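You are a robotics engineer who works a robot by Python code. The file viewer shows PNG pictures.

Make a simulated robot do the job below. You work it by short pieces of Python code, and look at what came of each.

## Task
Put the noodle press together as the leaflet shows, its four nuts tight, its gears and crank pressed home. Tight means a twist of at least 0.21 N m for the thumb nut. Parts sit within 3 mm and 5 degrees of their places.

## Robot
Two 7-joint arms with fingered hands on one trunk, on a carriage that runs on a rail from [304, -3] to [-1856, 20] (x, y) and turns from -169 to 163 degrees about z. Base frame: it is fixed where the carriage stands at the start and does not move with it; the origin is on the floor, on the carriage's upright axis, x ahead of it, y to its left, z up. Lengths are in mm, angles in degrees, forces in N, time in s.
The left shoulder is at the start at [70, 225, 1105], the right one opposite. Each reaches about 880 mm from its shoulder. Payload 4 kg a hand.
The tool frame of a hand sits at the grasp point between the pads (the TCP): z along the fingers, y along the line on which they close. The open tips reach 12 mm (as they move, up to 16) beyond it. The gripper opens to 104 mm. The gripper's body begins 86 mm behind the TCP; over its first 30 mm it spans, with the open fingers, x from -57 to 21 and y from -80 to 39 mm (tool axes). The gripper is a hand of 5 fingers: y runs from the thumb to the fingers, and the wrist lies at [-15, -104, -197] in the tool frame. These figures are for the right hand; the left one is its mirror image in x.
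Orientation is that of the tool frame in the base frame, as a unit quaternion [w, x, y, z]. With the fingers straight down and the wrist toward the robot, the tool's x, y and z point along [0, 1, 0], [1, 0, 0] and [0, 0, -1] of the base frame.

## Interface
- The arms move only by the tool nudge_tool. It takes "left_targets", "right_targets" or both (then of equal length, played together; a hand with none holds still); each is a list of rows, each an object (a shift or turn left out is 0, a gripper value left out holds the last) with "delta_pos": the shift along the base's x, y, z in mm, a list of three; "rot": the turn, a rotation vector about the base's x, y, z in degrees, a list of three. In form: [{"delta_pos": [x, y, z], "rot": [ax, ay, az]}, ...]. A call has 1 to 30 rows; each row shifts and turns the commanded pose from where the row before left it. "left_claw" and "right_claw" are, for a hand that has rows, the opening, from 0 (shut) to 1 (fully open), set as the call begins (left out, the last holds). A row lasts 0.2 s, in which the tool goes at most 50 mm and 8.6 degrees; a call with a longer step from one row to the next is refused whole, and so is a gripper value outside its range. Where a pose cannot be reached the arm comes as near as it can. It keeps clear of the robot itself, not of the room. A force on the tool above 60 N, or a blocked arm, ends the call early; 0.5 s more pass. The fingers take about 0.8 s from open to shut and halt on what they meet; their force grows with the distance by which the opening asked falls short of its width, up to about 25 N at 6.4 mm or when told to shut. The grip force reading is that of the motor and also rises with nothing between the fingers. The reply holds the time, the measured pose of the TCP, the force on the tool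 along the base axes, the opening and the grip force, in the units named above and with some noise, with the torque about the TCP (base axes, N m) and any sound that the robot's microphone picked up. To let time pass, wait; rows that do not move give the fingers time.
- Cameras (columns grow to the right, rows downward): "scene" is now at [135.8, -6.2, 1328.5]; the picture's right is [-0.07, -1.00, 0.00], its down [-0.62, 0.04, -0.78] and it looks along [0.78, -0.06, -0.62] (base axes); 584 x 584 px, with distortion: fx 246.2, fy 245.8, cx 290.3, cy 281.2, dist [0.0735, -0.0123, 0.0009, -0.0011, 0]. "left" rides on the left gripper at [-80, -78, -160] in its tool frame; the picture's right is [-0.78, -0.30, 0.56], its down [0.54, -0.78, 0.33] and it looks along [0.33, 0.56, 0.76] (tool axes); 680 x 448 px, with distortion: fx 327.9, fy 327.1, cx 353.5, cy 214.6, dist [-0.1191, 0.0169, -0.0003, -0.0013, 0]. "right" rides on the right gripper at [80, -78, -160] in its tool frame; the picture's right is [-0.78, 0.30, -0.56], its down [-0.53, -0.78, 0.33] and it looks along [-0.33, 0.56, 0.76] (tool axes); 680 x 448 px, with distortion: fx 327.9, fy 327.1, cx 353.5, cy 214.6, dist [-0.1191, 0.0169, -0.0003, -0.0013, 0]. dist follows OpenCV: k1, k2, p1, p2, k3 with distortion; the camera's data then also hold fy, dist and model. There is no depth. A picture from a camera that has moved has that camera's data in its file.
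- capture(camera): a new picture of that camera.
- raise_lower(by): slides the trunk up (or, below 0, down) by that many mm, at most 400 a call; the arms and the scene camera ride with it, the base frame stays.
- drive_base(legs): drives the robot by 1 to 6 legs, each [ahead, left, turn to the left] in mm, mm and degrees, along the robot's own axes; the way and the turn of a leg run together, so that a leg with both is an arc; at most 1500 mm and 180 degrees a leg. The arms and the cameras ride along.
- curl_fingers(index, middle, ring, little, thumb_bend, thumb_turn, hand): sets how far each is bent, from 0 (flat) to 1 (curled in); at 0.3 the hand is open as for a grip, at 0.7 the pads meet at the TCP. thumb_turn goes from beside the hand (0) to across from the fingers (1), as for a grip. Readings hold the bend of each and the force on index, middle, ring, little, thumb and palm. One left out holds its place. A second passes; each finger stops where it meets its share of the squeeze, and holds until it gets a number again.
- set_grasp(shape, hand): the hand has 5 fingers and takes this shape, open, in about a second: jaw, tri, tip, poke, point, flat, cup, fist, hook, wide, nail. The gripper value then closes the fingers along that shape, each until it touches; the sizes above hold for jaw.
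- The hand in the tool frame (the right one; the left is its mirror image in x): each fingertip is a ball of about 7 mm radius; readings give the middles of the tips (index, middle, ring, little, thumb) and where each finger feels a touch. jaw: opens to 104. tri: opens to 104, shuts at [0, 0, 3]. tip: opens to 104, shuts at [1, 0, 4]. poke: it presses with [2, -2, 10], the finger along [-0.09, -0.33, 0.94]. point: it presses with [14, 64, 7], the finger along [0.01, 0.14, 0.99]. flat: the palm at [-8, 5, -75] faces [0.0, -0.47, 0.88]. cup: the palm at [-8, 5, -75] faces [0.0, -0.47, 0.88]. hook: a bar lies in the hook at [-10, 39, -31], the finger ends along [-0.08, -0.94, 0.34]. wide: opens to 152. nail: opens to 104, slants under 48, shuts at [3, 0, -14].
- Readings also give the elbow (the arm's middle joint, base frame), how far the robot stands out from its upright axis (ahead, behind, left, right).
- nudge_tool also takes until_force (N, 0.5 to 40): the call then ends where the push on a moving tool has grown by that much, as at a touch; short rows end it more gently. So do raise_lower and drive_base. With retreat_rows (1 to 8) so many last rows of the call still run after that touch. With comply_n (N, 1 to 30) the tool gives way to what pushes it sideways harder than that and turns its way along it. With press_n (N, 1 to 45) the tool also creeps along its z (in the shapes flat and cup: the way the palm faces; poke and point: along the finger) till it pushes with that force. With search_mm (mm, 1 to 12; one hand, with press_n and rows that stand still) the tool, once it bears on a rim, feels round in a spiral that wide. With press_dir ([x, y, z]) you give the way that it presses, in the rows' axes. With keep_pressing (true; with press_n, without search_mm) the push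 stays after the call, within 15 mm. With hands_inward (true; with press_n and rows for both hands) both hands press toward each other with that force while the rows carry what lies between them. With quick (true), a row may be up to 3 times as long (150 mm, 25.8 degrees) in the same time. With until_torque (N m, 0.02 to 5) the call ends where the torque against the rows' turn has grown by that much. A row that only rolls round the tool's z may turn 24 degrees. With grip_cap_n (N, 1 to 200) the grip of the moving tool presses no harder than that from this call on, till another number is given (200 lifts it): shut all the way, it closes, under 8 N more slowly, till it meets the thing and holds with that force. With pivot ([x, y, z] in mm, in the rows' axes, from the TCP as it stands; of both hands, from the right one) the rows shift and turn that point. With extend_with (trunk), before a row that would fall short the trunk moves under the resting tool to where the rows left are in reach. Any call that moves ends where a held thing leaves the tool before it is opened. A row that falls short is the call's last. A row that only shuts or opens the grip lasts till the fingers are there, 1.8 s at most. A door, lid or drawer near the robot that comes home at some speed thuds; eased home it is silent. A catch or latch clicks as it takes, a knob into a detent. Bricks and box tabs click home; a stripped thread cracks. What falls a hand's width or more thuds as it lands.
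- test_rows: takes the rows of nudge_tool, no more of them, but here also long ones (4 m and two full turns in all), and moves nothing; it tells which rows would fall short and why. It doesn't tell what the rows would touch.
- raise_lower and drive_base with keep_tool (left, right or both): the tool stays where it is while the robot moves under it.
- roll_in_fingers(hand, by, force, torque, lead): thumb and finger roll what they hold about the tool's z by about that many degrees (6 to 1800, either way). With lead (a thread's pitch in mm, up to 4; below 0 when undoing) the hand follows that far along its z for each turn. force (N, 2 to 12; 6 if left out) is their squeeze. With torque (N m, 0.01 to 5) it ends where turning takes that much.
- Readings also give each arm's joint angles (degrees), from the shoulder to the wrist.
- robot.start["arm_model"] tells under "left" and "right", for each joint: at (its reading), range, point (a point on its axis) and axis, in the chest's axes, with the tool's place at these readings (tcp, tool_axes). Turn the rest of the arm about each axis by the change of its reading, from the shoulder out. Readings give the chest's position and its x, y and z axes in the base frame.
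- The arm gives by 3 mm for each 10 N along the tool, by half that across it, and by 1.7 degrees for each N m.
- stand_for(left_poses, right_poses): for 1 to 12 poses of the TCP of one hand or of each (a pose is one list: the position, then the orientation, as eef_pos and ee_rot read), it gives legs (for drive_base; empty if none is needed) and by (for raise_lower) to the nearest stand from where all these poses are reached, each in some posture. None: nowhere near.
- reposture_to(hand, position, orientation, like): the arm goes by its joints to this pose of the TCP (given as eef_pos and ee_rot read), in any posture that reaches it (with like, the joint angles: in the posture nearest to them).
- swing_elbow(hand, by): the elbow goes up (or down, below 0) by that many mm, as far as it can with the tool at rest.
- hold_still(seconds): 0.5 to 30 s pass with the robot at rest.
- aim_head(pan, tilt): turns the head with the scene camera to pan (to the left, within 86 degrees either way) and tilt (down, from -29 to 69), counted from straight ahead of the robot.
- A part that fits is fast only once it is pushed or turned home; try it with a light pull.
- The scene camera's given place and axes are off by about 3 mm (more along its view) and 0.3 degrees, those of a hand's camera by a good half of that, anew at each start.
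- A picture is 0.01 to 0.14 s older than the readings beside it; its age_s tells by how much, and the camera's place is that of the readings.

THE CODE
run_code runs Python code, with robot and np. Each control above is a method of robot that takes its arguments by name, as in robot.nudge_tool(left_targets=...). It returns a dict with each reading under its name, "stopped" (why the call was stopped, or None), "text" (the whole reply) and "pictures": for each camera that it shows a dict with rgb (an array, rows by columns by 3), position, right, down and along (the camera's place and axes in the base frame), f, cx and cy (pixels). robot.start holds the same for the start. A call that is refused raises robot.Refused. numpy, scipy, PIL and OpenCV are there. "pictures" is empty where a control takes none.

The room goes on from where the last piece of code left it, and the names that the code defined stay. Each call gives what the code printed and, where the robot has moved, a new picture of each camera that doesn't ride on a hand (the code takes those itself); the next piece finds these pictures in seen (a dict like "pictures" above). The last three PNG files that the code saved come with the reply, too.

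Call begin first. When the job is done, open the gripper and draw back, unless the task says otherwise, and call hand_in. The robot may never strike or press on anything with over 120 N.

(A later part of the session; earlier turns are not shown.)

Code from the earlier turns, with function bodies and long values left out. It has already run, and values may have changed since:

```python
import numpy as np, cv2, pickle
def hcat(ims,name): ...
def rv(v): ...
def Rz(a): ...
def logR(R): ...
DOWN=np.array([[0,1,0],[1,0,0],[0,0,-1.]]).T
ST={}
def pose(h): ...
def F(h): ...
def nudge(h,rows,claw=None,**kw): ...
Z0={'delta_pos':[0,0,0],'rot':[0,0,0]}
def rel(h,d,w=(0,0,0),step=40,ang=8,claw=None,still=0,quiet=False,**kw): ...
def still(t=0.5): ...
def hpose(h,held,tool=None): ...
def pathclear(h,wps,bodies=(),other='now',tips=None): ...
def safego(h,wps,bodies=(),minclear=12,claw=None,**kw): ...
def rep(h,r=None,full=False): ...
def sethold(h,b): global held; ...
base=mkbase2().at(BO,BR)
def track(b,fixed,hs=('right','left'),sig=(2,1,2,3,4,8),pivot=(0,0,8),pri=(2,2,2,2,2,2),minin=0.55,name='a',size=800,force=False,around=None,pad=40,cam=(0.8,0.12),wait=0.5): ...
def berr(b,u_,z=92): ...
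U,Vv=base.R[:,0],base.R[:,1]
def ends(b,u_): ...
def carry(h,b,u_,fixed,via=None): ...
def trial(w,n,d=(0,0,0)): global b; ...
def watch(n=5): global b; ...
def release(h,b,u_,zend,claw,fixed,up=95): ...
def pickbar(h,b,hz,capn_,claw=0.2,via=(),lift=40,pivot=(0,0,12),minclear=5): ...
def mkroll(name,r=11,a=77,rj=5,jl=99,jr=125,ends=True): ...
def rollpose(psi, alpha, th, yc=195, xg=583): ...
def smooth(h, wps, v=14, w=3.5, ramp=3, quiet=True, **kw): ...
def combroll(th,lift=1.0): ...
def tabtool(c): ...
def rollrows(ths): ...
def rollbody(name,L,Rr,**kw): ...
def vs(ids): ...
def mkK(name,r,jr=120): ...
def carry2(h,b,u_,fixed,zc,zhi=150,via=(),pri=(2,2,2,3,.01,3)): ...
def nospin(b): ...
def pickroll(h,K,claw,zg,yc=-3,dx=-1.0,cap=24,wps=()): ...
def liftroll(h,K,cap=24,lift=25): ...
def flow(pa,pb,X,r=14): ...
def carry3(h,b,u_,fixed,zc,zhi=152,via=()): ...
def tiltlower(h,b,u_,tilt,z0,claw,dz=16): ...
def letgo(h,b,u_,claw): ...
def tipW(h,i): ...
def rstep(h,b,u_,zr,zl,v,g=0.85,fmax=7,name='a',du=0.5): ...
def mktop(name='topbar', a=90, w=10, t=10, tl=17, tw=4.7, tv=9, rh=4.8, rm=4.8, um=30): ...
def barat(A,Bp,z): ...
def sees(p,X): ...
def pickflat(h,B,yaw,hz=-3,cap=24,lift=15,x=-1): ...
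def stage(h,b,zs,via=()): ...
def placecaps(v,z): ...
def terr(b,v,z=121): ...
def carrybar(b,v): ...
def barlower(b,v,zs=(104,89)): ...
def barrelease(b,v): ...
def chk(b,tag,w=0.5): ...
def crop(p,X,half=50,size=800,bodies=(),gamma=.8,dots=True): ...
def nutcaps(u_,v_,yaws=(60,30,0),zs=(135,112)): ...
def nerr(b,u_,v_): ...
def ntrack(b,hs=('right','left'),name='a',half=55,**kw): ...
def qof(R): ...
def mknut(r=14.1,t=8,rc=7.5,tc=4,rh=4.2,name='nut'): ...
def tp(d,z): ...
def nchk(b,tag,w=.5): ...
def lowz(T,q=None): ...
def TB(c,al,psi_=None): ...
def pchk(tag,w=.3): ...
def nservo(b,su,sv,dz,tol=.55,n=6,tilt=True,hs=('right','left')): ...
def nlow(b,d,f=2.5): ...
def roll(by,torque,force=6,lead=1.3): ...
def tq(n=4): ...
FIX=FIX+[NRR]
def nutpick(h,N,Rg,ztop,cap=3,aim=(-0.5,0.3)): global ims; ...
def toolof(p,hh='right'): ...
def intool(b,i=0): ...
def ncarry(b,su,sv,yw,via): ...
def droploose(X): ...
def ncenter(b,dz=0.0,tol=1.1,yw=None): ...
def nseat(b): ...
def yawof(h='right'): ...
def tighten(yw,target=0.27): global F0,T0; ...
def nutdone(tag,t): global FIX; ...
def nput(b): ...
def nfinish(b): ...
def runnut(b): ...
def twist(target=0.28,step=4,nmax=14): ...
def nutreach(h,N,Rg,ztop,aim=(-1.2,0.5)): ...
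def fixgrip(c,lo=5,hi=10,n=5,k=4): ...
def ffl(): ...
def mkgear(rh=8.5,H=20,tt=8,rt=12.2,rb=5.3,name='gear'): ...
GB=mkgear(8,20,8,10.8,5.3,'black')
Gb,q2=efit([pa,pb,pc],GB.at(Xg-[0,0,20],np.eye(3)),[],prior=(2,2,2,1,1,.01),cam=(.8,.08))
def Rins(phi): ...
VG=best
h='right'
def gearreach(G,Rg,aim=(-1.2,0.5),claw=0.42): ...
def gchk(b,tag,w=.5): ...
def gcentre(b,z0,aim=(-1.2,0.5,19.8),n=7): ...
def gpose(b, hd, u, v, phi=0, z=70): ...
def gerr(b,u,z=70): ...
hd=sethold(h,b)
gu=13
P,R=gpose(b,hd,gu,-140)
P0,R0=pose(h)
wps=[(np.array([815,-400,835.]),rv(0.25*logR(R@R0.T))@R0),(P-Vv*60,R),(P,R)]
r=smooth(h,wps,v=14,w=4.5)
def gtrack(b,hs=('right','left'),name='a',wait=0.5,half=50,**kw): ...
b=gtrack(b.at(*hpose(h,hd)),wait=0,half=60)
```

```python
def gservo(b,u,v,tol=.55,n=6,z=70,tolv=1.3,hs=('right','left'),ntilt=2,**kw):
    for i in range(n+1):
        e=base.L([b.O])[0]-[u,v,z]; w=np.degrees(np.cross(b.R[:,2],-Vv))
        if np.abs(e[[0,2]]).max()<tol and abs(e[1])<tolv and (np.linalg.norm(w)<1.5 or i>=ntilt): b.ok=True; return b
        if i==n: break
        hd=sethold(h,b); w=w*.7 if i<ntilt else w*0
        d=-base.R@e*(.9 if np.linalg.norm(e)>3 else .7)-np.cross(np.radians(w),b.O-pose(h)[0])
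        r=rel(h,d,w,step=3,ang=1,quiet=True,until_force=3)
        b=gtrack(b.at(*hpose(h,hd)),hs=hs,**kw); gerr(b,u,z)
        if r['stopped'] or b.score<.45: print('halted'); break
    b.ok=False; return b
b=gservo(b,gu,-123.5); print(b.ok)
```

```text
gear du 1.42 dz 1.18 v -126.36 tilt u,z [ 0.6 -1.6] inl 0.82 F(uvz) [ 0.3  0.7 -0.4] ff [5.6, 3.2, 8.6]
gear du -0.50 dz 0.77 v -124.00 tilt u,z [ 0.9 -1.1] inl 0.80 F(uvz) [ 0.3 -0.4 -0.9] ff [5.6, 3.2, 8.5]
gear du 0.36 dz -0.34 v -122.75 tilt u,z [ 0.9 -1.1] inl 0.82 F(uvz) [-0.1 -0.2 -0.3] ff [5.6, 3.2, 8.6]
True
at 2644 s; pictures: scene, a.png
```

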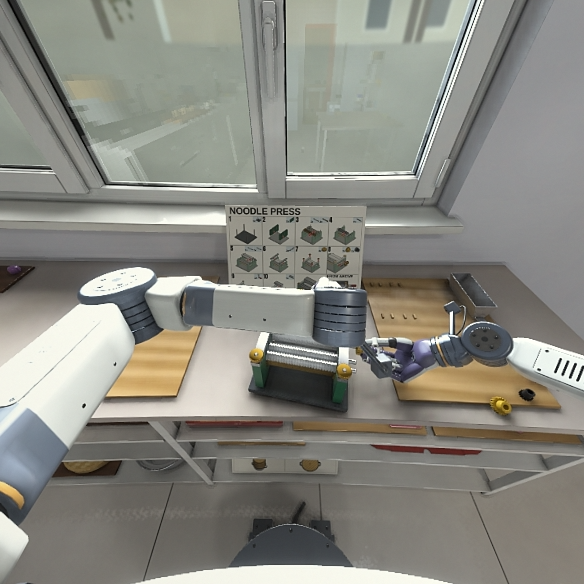

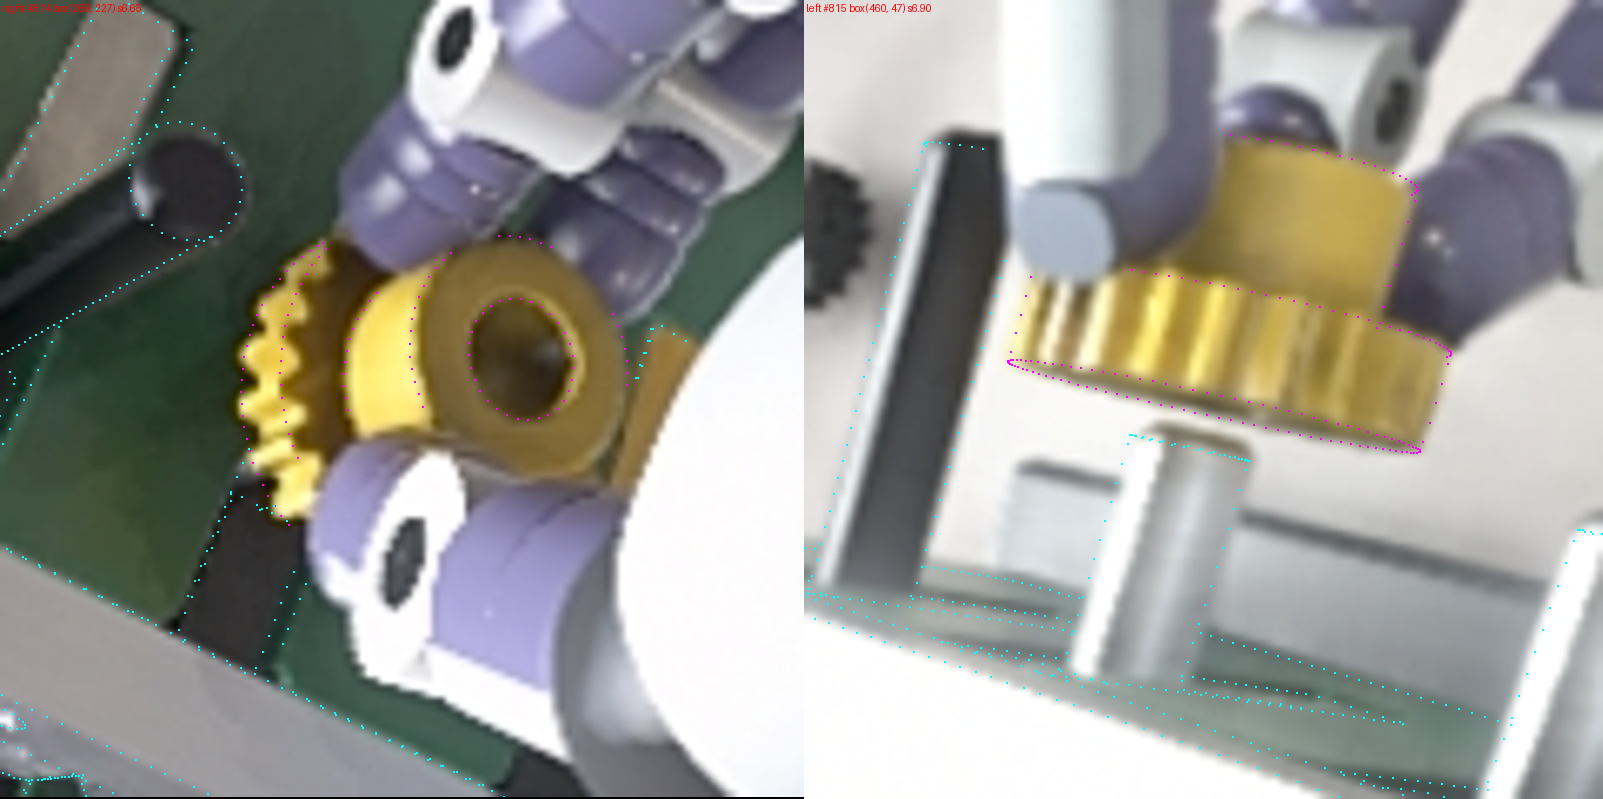

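```python
def gpush(b,d,f=3,step=.7,**kw):
    hd=sethold(h,b); ST.pop('heard',None); r=rel(h,Vv*d,step=step,until_force=f,quiet=True); he=ST.pop('heard',None); still(.5); print('stopped',bool(r['stopped']),'mean F',np.round(base.R.T@np.array(ST[h+'_mean force']),1),'heard',he,ST.pop('heard',None))
    b=gtrack(b.at(*hpose(h,hd)),wait=0,**kw); gerr(b,gu); return b,r
b,r=gpush(b,9)
```

```text
stopped False mean F [ 0.9 -0.1 -0.5] heard None None
gear du -1.15 dz 0.70 v -113.68 tilt u,z [ 0.8 -1.1] inl 0.87 F(uvz) [ 0.7  0.5 -0.5] ff [7.2, 3.7, 9.9]
at 2648 s; pictures: scene, a.png
```

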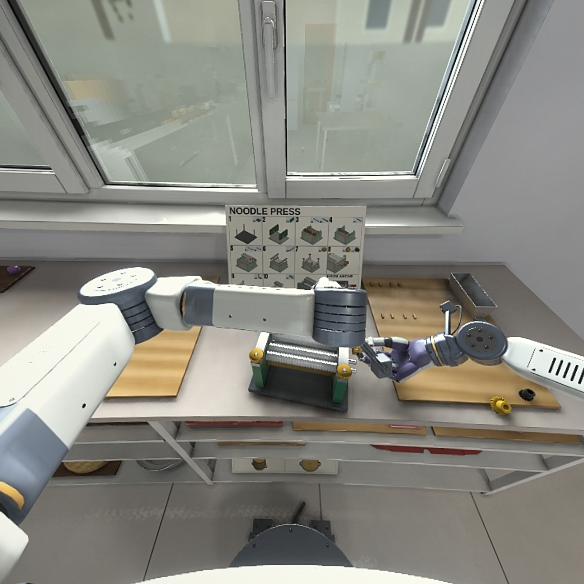

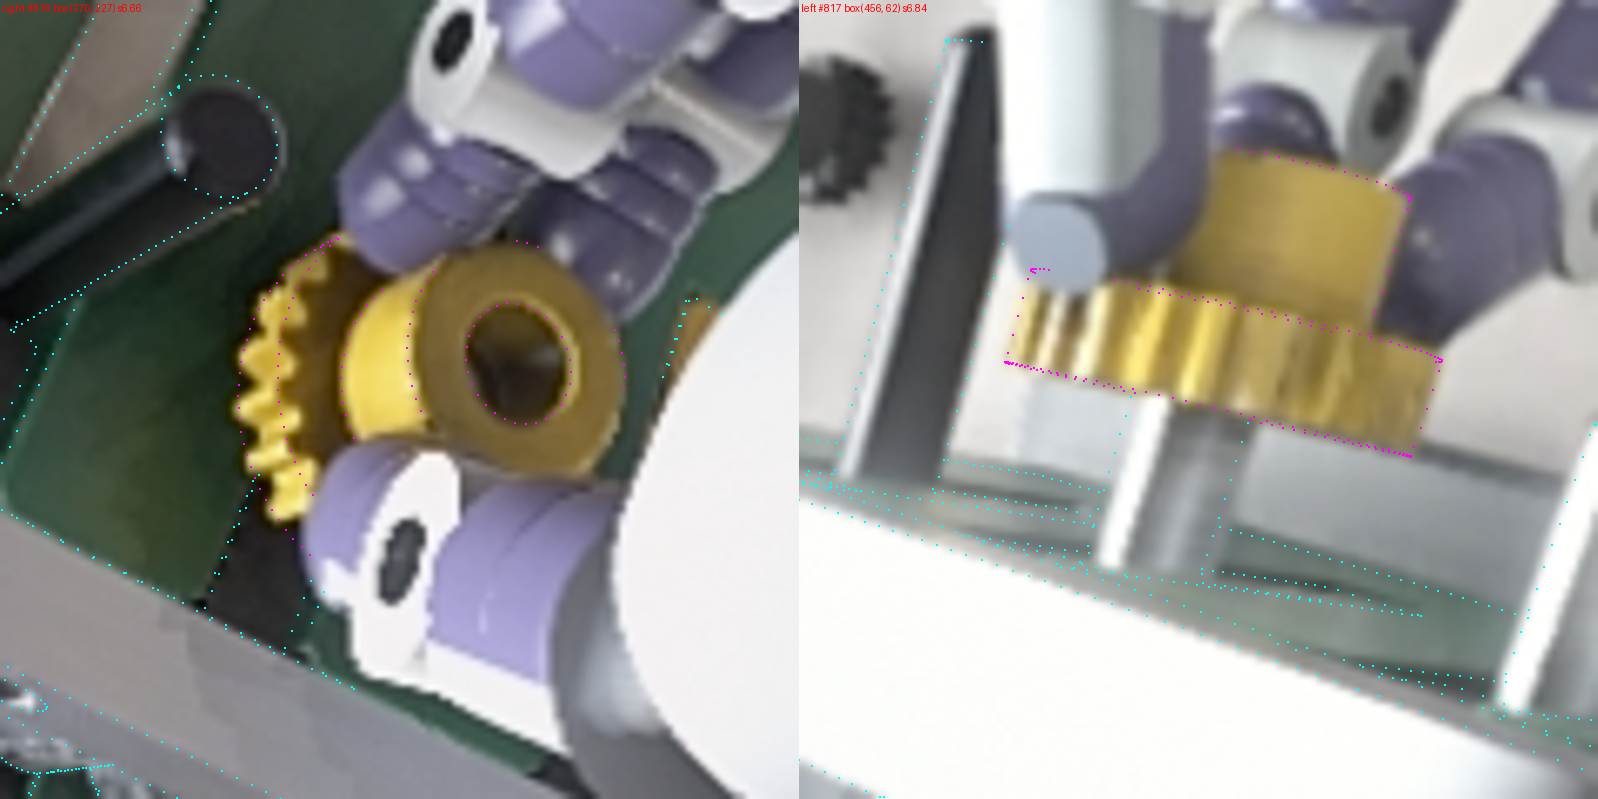

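```python
b,r=gpush(b,15,f=4)
print(r['text'][:300])
```

```text
stopped False mean F [ 2.  -2.9 -0.9] heard snap None
gear du -0.42 dz 0.20 v -100.59 tilt u,z [-1.   0.4] inl 0.82 F(uvz) [ 1.3 -2.  -1.5] ff [9.0, 3.8, 10.8]
t: 2652.4
left_eef_pos: [755.2, -51.9, 910.9]
left_ee_rot: [-0.129, 0.86, 0.421, 0.258]
left_wrist_force: [-0.6, 0.5, 0.6]
left_torque: [-0.01, -0.02, 0.01]
left_finger_gap: 36.5
left_grasp_force: 0.0
left_shape: tri
left_bend: [0.56, 0.56, 0.95, 0.96, 0.56, 1.0]
left_finger forces: [0.1, 0.0, 0.0,
at 2653 s; pictures: scene, a.png
```

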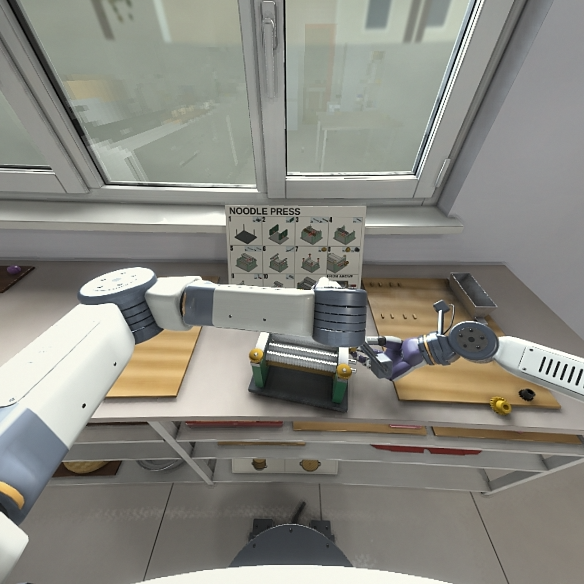

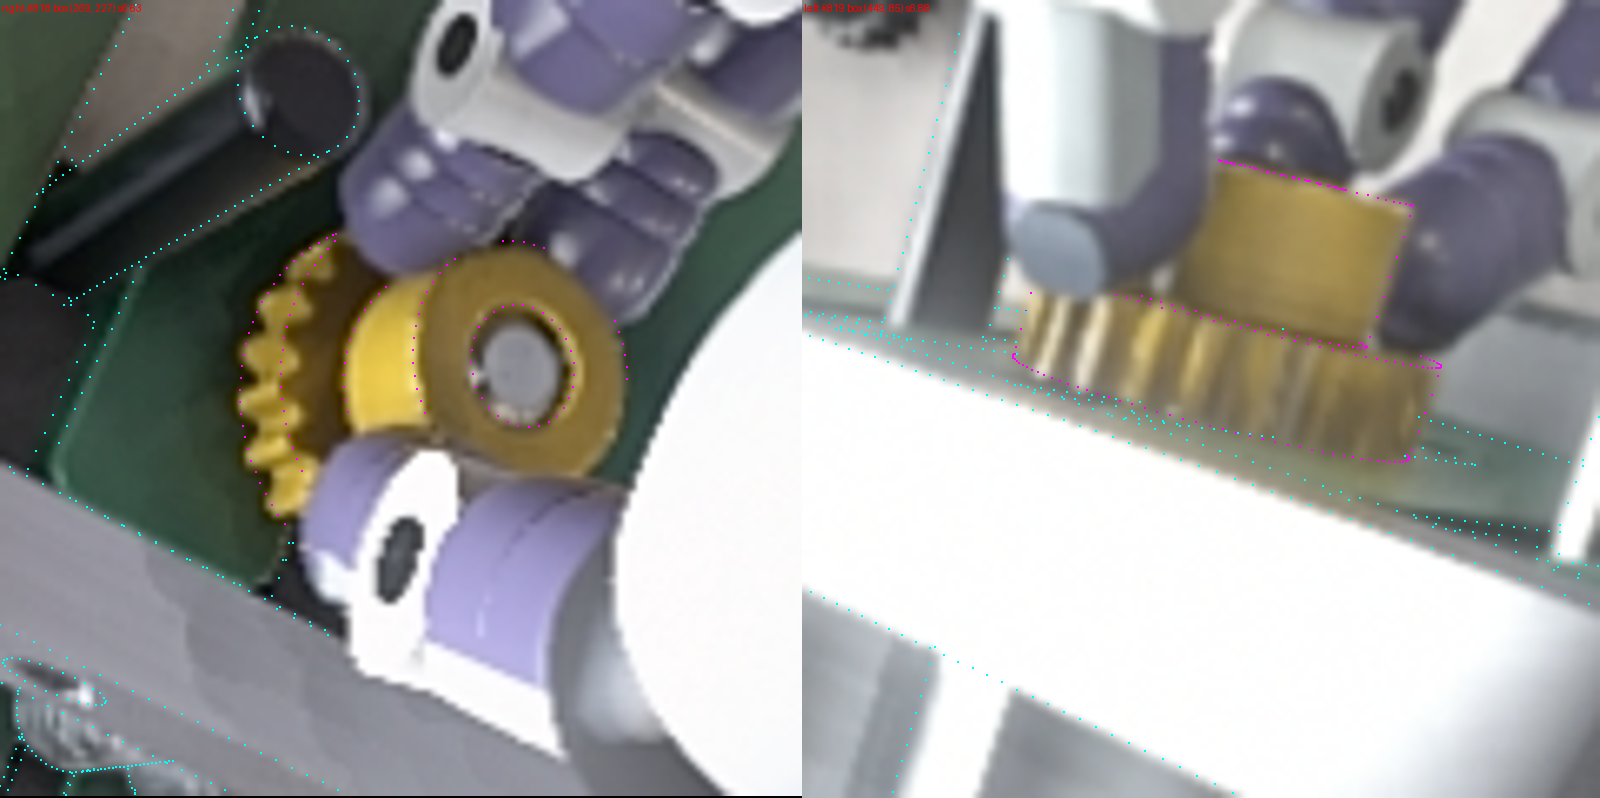

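```python
print(r['text'][-400:])
ST.pop('heard',None)
r=rel(h,-Vv*6,step=.6,until_force=6,quiet=True); still(.5); print(bool(r['stopped']),np.round(base.R.T@np.array(ST[h+'_mean force']),1),ST.pop('heard',None))
b=gtrack(b,wait=0); gerr(b,gu)
```

```text
, 115.8]
right_elbow: [450.1, -540.5, 1034.4]
right joints allow a turn about the tool's z of: [100.0, -30.0]
trunk travel left (down, up): [-613.0, 327.0]
robot x, y, heading: [269.7, -1.3, 0.2]
stands out: [535.0, 2347.0, 315.0, 608.0]
chest position: [269.7, -3.7, 1118.1]
chest axes: [[1.0, 0.0028, -0.0002], [-0.0028, 1.0, 0.0004], [0.0002, -0.0004, 1.0]]
head pan, tilt: [0.0, 42.0]
heard: snap
False [ 2.9  3.3 -0.5] None
gear du -0.94 dz 0.27 v -102.03 tilt u,z [0.7 0.2] inl 0.81 F(uvz) [ 3.3  4.  -0.4] ff [8.0, 3.9, 10.3]
at 2656 s; pictures: scene, a.png
```

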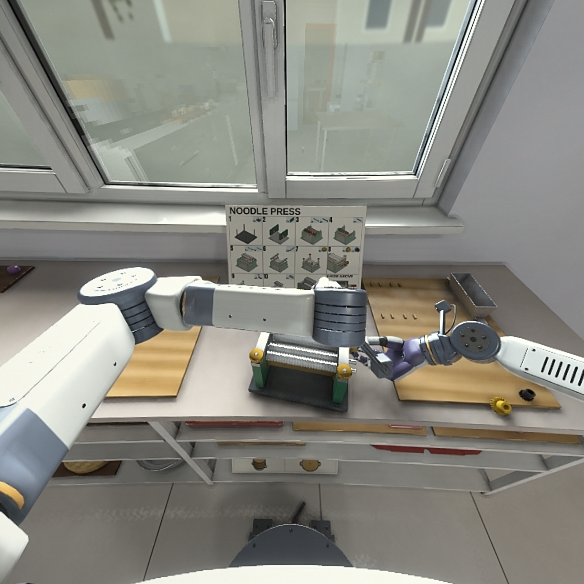

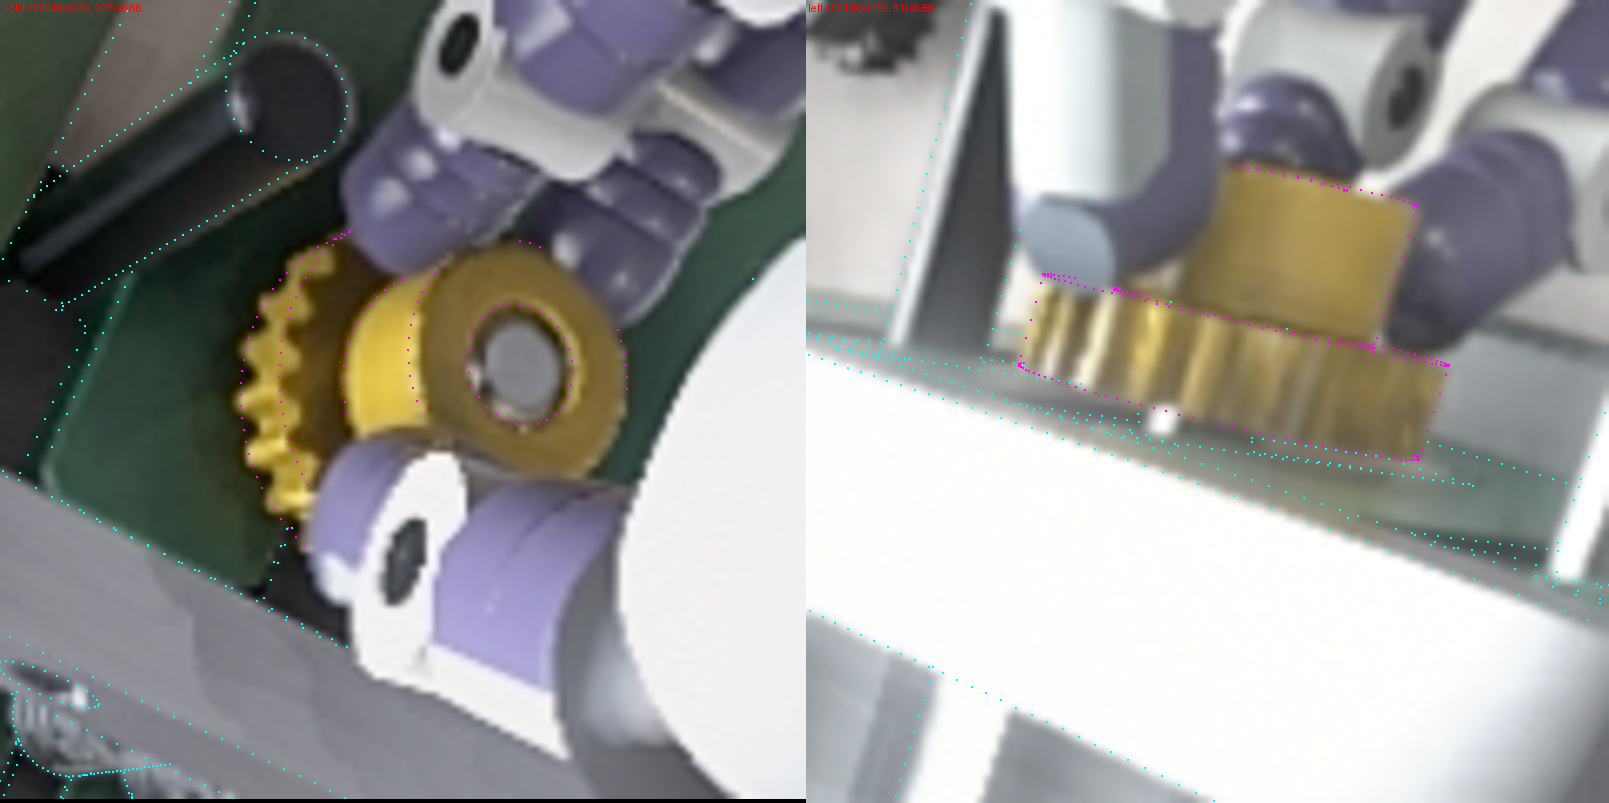

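```python
r=rel(h,Vv*8-U*0.8,step=.7,until_force=8,quiet=True); still(.5); print(bool(r['stopped']),np.round(base.R.T@np.array(ST[h+'_mean force']),1),ST.pop('heard',None))
b=gtrack(b,wait=0); gerr(b,gu)
rel(h,-Vv*2.5,step=1,quiet=True)
nudge(h,[Z0]*4,claw=0.33); rep(h)  if False else None
r=rel(h,-Vv*45,step=5,until_force=5); 
b=gtrack(b,pri=(1,1,1,2,2,.01)); gerr(b,gu)
G1=b; G1.name='gear1'
```

```text
r P[737.3, -151.8, 826.5] F[2.4, -2.1, -0.4] T[-0.05, 0.0, -0.01] gap 13.3 ff[8.9, 4.8, 0.1, 0.0, 12.0]
   STOP=stopped in row 12 (right hand) by asked force :: 
True [ 2.7 -2.  -1.2] None
gear du -0.59 dz 0.45 v -100.62 tilt u,z [-0.7  0.5] inl 0.83 F(uvz) [ 2.8 -2.  -1.3] ff [9.3, 4.9, 12.0]
r P[727.1, -198.8, 826.5] F[-0.6, 0.3, 0.0] T[-0.04, 0.0, 0.0] gap 34.2 ff[0.0, 0.0, 0.1, 0.0, 0.0]
gear du -0.58 dz 0.58 v -100.37 tilt u,z [-0.9 -0.8] inl 0.84 F(uvz) [0.1 0.1 0.2] ff [0.0, 0.0, 0.0]
at 2666 s; pictures: scene, a.png
```

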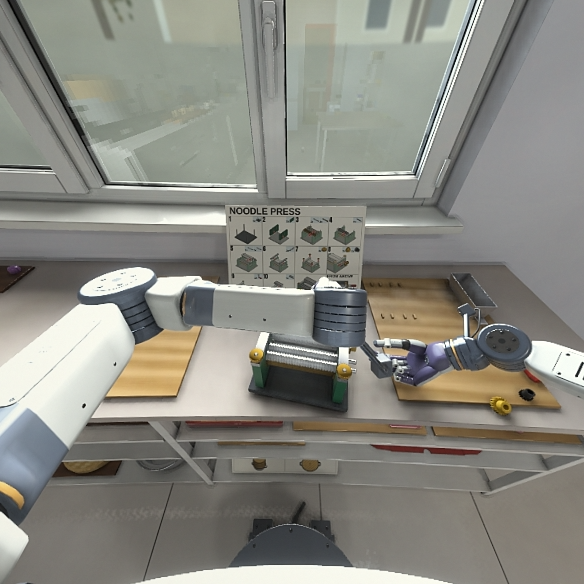

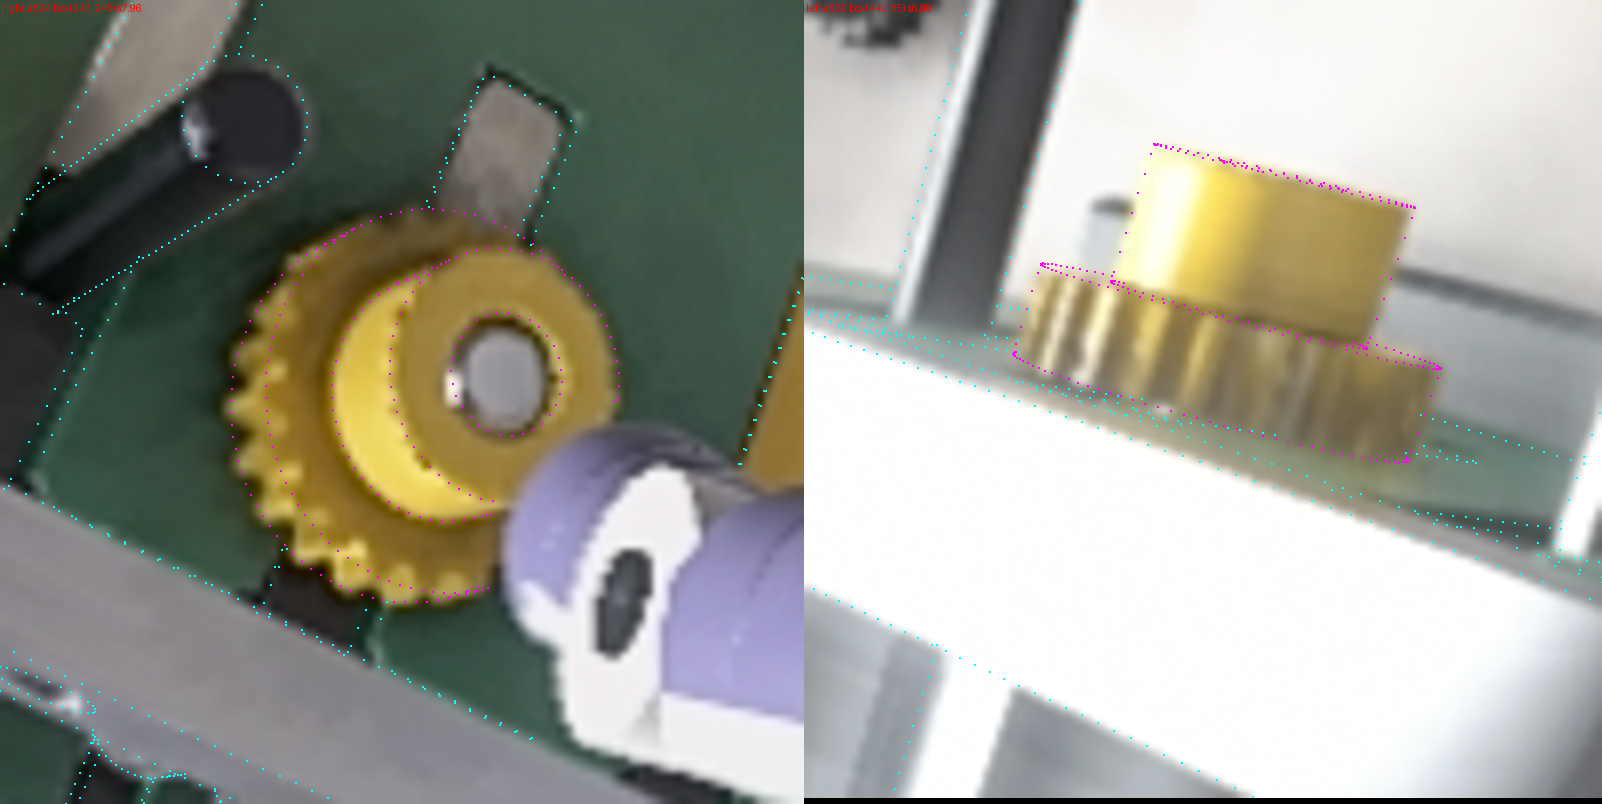

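```python
FIX=FIX+[G1]
print(GB.dims,Gb.dims)
P0,R0=pose(h)
for yaw in [10,-10,-30,-50,-70]:
    Rg=Rz(yaw)@DOWN
    wps=[(P0-Vv*50+[0,0,10],R0),(np.array([850,-270,850.]),Rg),(Gb.O+[0,0,55],Rg),(Gb.O+[0,0,20],Rg)]
    print(yaw); pathclear(h,wps,FIX)
```

```text
{'rh': 8, 'H': 20, 'tt': 8, 'rt': 10.8, 'rb': 5.3} {'rh': 8, 'H': 20, 'tt': 8, 'rt': 10.8, 'rb': 5.3}
10
path {'room': 6.8, 'roller2': 46.2, 'rightparts': -5.6, 'other': 8.2, 'leaflet': 13.0, 'base': 39.7, 'plate': 48.3, 'topbarR': 44.4, 'nutRR': 37.7} ikerr 0.0 q [ 63.  47. -81.  98.  42. -56.  52.]
-10
path {'room': 6.8, 'roller2': 46.2, 'other': 7.3, 'rightparts': -6.7, 'leaflet': 11.9, 'plate': 35.4, 'topbarR': 26.7, 'nutRR': 18.2, 'base': 26.7} ikerr 0.0 q [ 67.  43. -86.  99.  35. -69.  76.]
-30
path {'room': 6.8, 'roller2': 44.0, 'other': -2.3, 'leaflet': 13.3, 'rightparts': -11.4, 'base': 8.4, 'plate': 21.7, 'topbarR': 11.2, 'nutRR': 1.3, 'scraper': 57.1, 'gear1': 57.7} ikerr 0.0 q [ 70.  38. -90.  96.  35. -81.  96.]
-50
path {'room': 6.8, 'roller2': 43.8, 'other': -15.9, 'topbarR': 2.9, 'nutRR': -7.7, 'leaflet': 18.6, 'rightparts': -11.4, 'base': -2.4, 'plate': 14.7, 'scraper': 54.5, 'gear1': 58.9} ikerr 0.0 q [ 73.  32. -93.  90.  41. -92. 114.]
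-70
path {'room': 6.8, 'roller2': 46.0, 'other': -9.6, 'rightparts': -12.2, 'topbarR': 6.3, 'nutRR': -5.3, 'base': 0.6, 'plate': 17.4, 'leaflet': 28.7} ikerr 0.0 q [  75.   26.  -95.   82.   49. -100.  129.]
at 2666 s; pictures: none, as the robot has not moved
```

```python
droploose(np.array([832,-437,760.])); droploose(Gb.O+[0,0,10])
VGo=(VG[0]+[-20,110,25],VG[1])
r=safego('left',[VGo],FIX,minclear=20)
for yaw in [15,25,35]:
    Rg=Rz(yaw)@DOWN
    wps=[(P0-Vv*50+[0,0,10],R0),(np.array([830,-260,850.]),Rg),(Gb.O+[0,0,55],Rg),(Gb.O+[0,0,20],Rg)]
    print(yaw); pathclear(h,wps,FIX)
```

```text
path {'roller': 56.4, 'roller2': 58.2, 'topbar': 55.6, 'nutFL': 51.0, 'base': 55.0} ikerr 0.0 q [  77.   27.  -80.  131.   35. -104.   41.]
15
path {'room': 6.8, 'roller2': 46.2, 'leaflet': 13.0, 'base': 41.6, 'plate': 51.5, 'topbarR': 48.8, 'nutRR': 41.2} ikerr 0.0 q [ 62.  48. -80.  97.  45. -53.  44.]
25
path {'room': 6.8, 'roller2': 46.2, 'leaflet': 13.9, 'plate': 56.3, 'topbarR': 55.5, 'nutRR': 45.9, 'base': 48.7} ikerr 0.0 q [ 61.  49. -77.  95.  54. -48.  28.]
35
path {'room': 6.8, 'roller2': 46.2, 'leaflet': 15.6, 'base': 55.1, 'topbarR': 59.8, 'nutRR': 54.3} ikerr 0.0 q [ 60.  49. -75.  92.  64. -46.  10.]
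at 2667 s; pictures: scene
```

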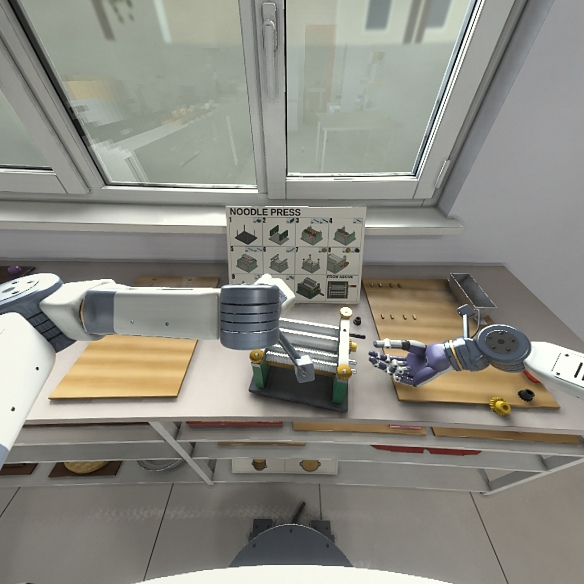

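```python
Rg=Rz(15)@DOWN
r=safego(h,[(P0-Vv*50+[0,0,10],R0),(np.array([830,-260,850.]),Rg),(Gb.O+[0,0,55],Rg)],FIX,minclear=10)
b=gearreach(Gb,Rg,claw=0.33)
b=gcentre(b,741.5,aim=(-1.0,0.5,19.8)); print(b.ok)
hcat([crop(b.qs[0],b.O+[0,0,14],70,800,[b],gamma=.6)],'a')
```

```text
path {'room': 38.1, 'roller2': 46.2, 'leaflet': 31.0, 'base': 56.5, 'plate': 51.6, 'topbarR': 50.7, 'nutRR': 51.6} ikerr 0.0 q [ 65.  49. -78. 100.  49. -56.  43.]
[ 875.5  -198.29  741.63] 0.7339449541284404
off [-1.2 -0.  25.7] 0.71
off [ 0.5 -1.  24.1] 0.70
off [ 0.2 -1.   4.4] 0.68 [ 0.5  0.1 -0.3]
off [ 0.2 -0.3  0.4] 0.74 [-0.2 -0.3 -0.4]
True
at 2680 s; pictures: scene, a.png
```

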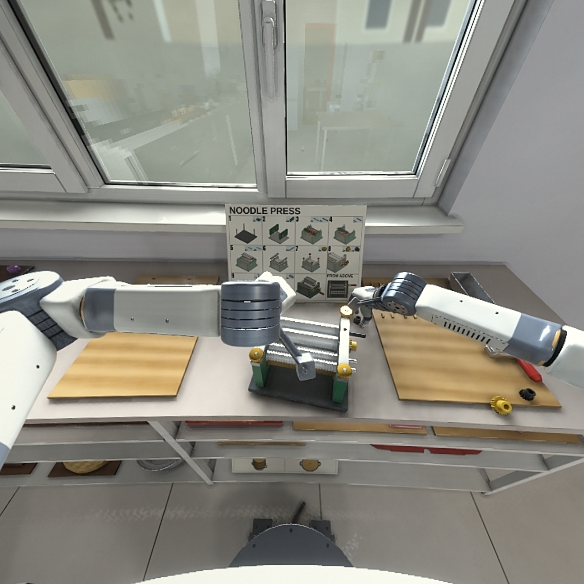

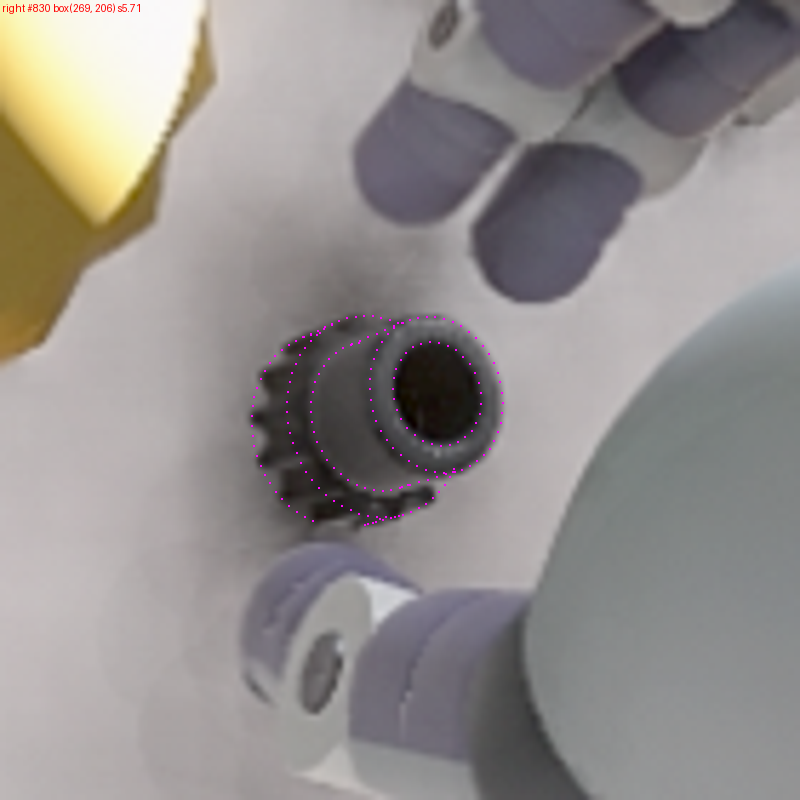

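```python
r=nudge(h,[Z0]*5,claw=0,grip_cap_n=13); rep(h,r)
ims=[]
b=gchk(b,'closed',0)
hd=sethold(h,b); r=rel(h,[0,0,15],step=3,quiet=True); rep(h,r)
b=gchk(b.at(*hpose(h,hd)),'lifted',0)
print(ST['right_fingertips'])
hcat(ims,'a')
```

```text
r P[873.8, -196.8, 762.0] F[-0.6, 0.4, -0.4] T[0.01, 0.02, 0.03] gap 8.2 ff[3.2, 5.3, 0.0, 0.0, 8.6]
closed in tool [-0.8 -0.7 20.3] tilt [-0.   0.3] 0.77 gap 8.2 ff [3.2, 5.3, 8.6] touch [[5.0, 4.1, 3.8], [-5.6, 8.2, 4.7], [-1.0, -8.3, 2.5]]
r P[875.3, -197.3, 779.9] F[0.2, -0.6, 0.1] T[0.03, -0.01, 0.01] gap 8.7 ff[5.3, 7.4, 0.0, 0.0, 11.5]
lifted in tool [-1.  -0.5 19.9] tilt [ 0.8 -0.2] 0.76 gap 8.7 ff [5.3, 7.4, 11.5] touch [[5.0, 3.6, 4.2], [-6.9, 7.0, 4.3], [-1.6, -7.9, 2.9]]
[[8.2, 6.8, 4.4], [-10.1, 11.2, 4.1], [-25.0, -5.4, -64.6], [-37.0, -6.7, -70.0], [0.7, -12.9, 1.9]]
at 2684 s; pictures: scene, a.png
```

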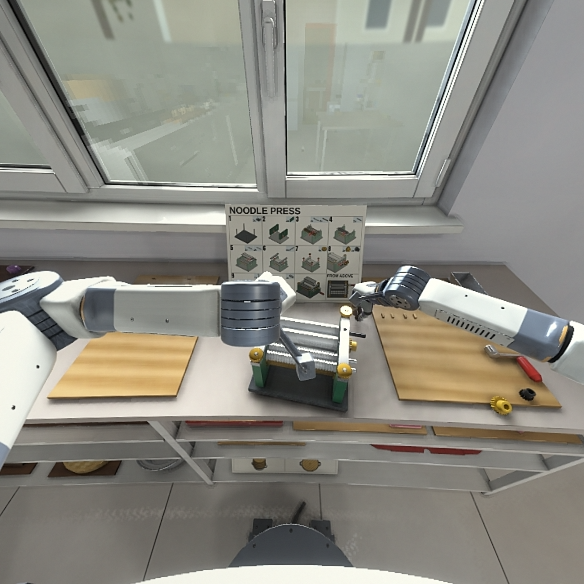

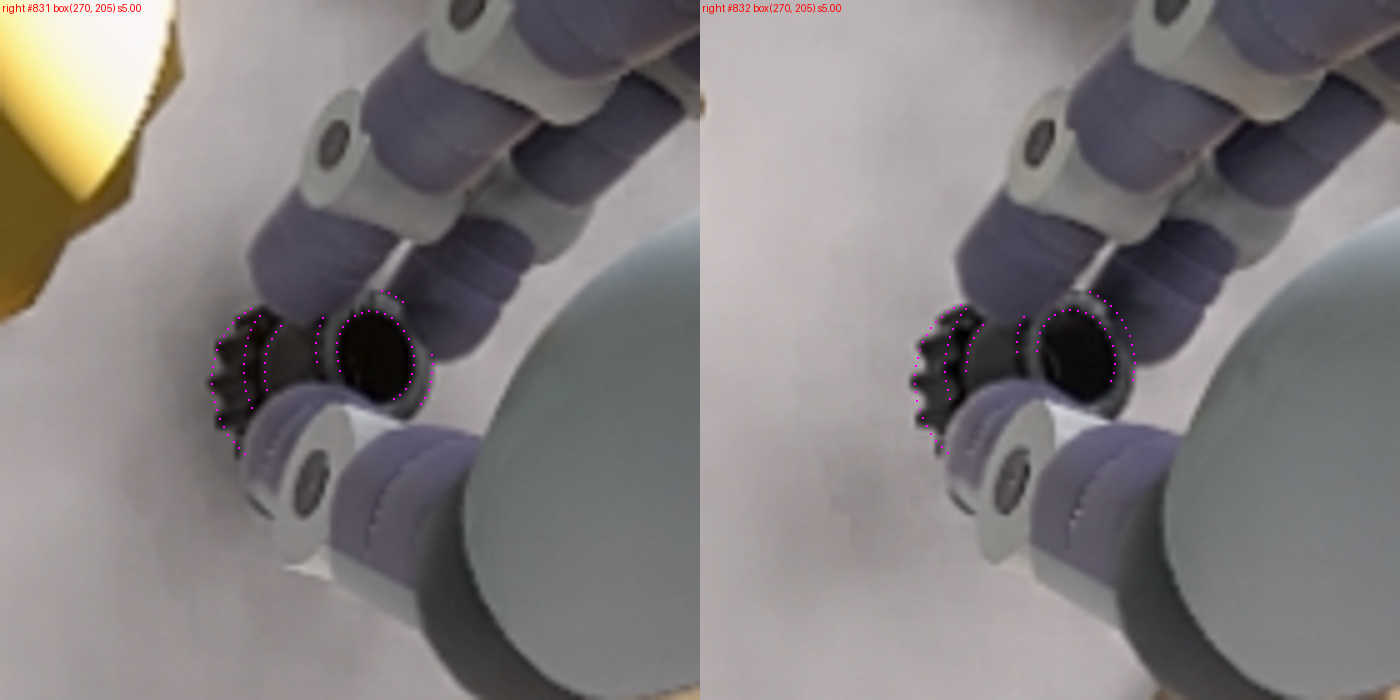

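```python
hd=sethold(h,b); gu=-49
P,R=gpose(b,hd,gu,-140)
P0,R0=pose(h)
wps=[(np.array([850,-255,830.]),R0),(P-Vv*75+U*40,R),(P,R)]
c=pathclear(h,wps,FIX); assert c[0]>10 and c[1]<1
r=smooth(h,wps,v=16,w=5); rep(h,r)
assert not r['stopped']
r=safego('left',[VG],FIX,minclear=20)
b=gtrack(b.at(*hpose(h,hd)),half=45); gerr(b,gu); print(np.round(intool(b),1),ST[h+'_finger_gap'],ST[h+'_touch'],ST['right_fingertips'])
```

```text
path {'room': 41.8, 'leaflet': 47.0, 'rightparts': 57.1, 'cutter': 28.0, 'cutter2': 29.7, 'gear1': 46.5, 'base': 57.1, 'plate': 48.0, 'comb': 48.7, 'roller': 53.2, 'topbarR': 51.0, 'nutFR': 58.7} ikerr 0.0 q [ 43.  81. -77. 121. 124. -32. 104.]
r P[666.1, -179.0, 827.3] F[-0.3, 0.2, -0.6] T[-0.01, -0.01, 0.0] gap 8.8 ff[4.7, 9.5, 0.1, 0.0, 10.8]
path {'base': 53.5, 'topbar': 55.7, 'nutFL': 52.1, 'roller': 53.9, 'roller2': 50.7, 'topbarR': 51.7, 'nutRR': 46.4} ikerr 0.0 q [  77.    8.  -84.  113.   30. -104.   43.]
gear du -2.26 dz -1.61 v -138.86 tilt u,z [-1.4 -2.9] inl 0.74 F(uvz) [ 0.2 -0.1 -0.5] ff [4.8, 9.5, 10.9]
[-1.9 -0.4 21.4] 8.9 [[4.5, 2.2, 3.6], [-7.9, 8.1, 5.0], None, None, [-1.1, -7.8, 1.3]] [[9.0, 5.2, 2.8], [-9.2, 10.7, 4.2], [-25.0, -5.4, -64.6], [-37.0, -6.7, -70.0], [0.8, -11.6, 2.2]]
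at 2698 s; pictures: scene, a.png
```

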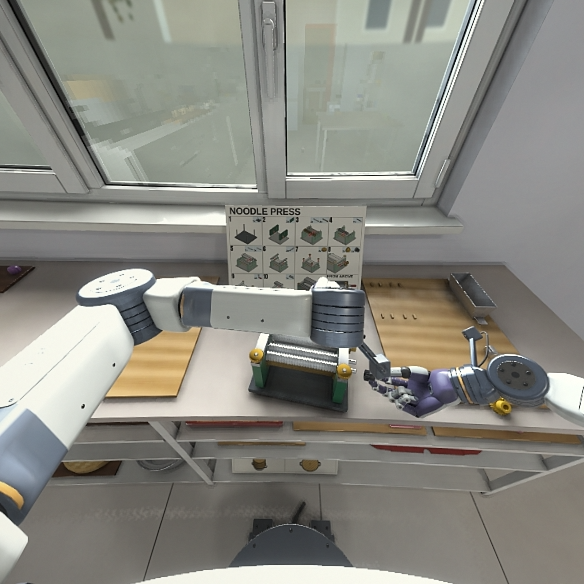

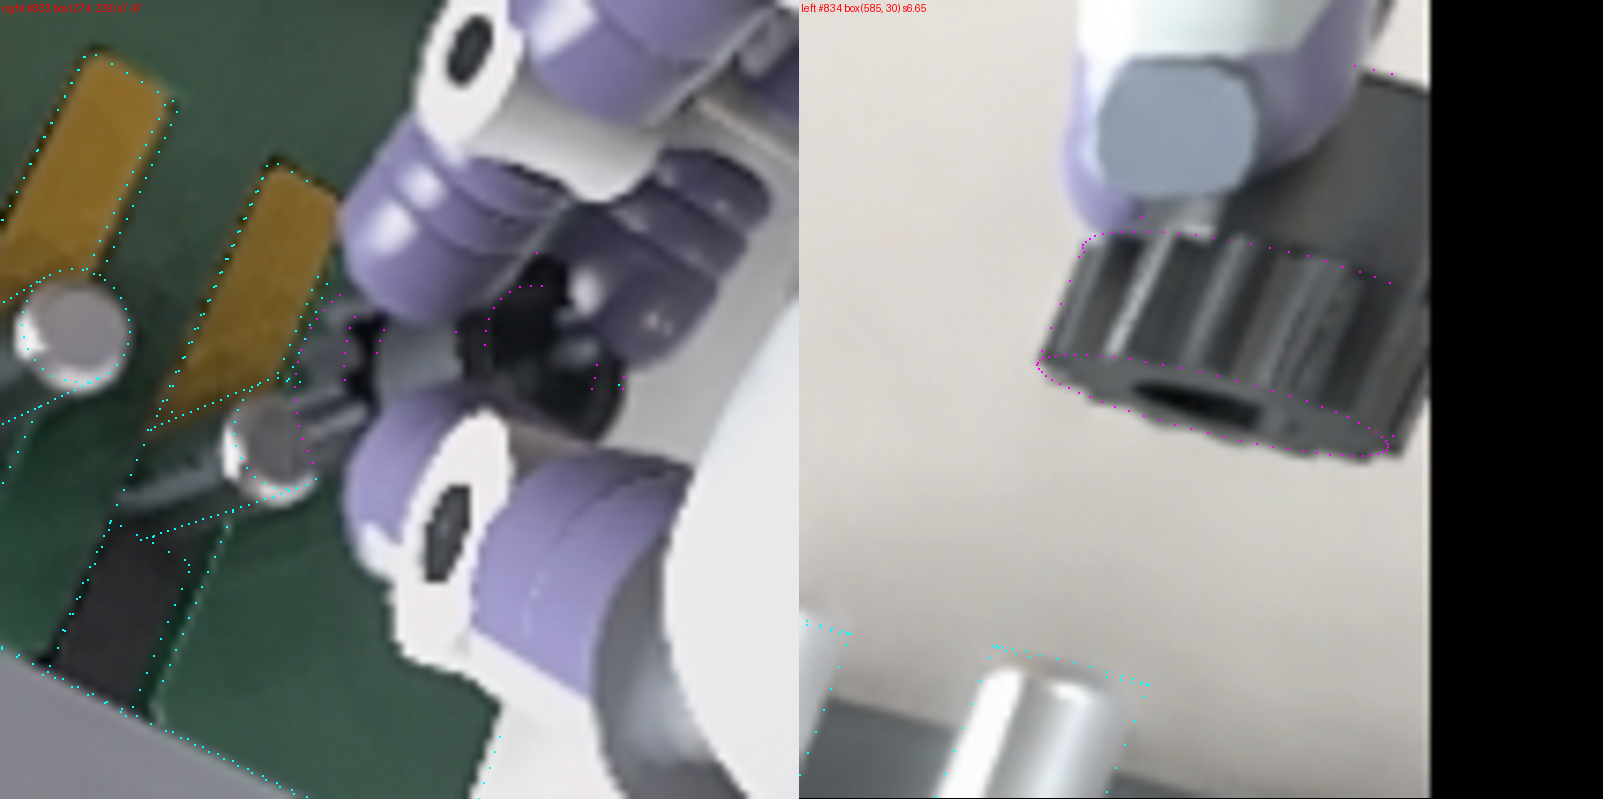

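```python
VG2=(VG[0]-U*35+[0,0,8],VG[1])
hd=sethold(h,b)
r=safego('left',[VG2],FIX,minclear=20)
b=gtrack(b,half=45); gerr(b,gu)
b=gservo(b,gu,-123.5,half=45); print(b.ok,ST['right_fingertips'])
```

```text
path {'roller': 53.9, 'roller2': 58.7, 'topbarR': 54.9, 'nutRR': 58.7} ikerr 0.0 q [  76.    8.  -84.  119.   31. -110.   46.]
gear du -2.29 dz -2.28 v -139.05 tilt u,z [-1.7 -3.2] inl 0.78 F(uvz) [ 0.1 -0.1 -0.2] ff [4.6, 9.5, 10.9]
gear du 0.71 dz -1.39 v -124.53 tilt u,z [-0.7 -1. ] inl 0.84 F(uvz) [-0.7 -0.2  0.6] ff [5.2, 9.1, 10.5]
gear du -0.40 dz -1.17 v -123.91 tilt u,z [-0.1 -0.4] inl 0.81 F(uvz) [0.3 0.1 0.3] ff [5.2, 9.1, 10.3]
gear du -1.09 dz 1.70 v -123.75 tilt u,z [ 0.4 -0.1] inl 0.84 F(uvz) [-0.4 -0.4  0. ] ff [4.8, 9.2, 10.5]
gear du 0.26 dz -0.90 v -123.58 tilt u,z [-0.3 -0.4] inl 0.77 F(uvz) [ 0.8 -0.  -0.2] ff [4.8, 9.3, 10.5]
gear du -0.23 dz 1.21 v -123.48 tilt u,z [-0.1 -0.4] inl 0.76 F(uvz) [0.3 0.5 0.4] ff [4.8, 9.2, 10.5]
gear du 0.77 dz -0.76 v -123.37 tilt u,z [ 0.1 -0. ] inl 0.80 F(uvz) [-0.1  0.5 -0.5] ff [4.8, 9.3, 10.5]
False [[9.0, 5.2, 2.8], [-8.8, 9.7, 3.1], [-25.0, -5.4, -64.6], [-37.0, -6.7, -70.0], [0.8, -11.6, 2.2]]
at 2707 s; pictures: scene, a.png
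```

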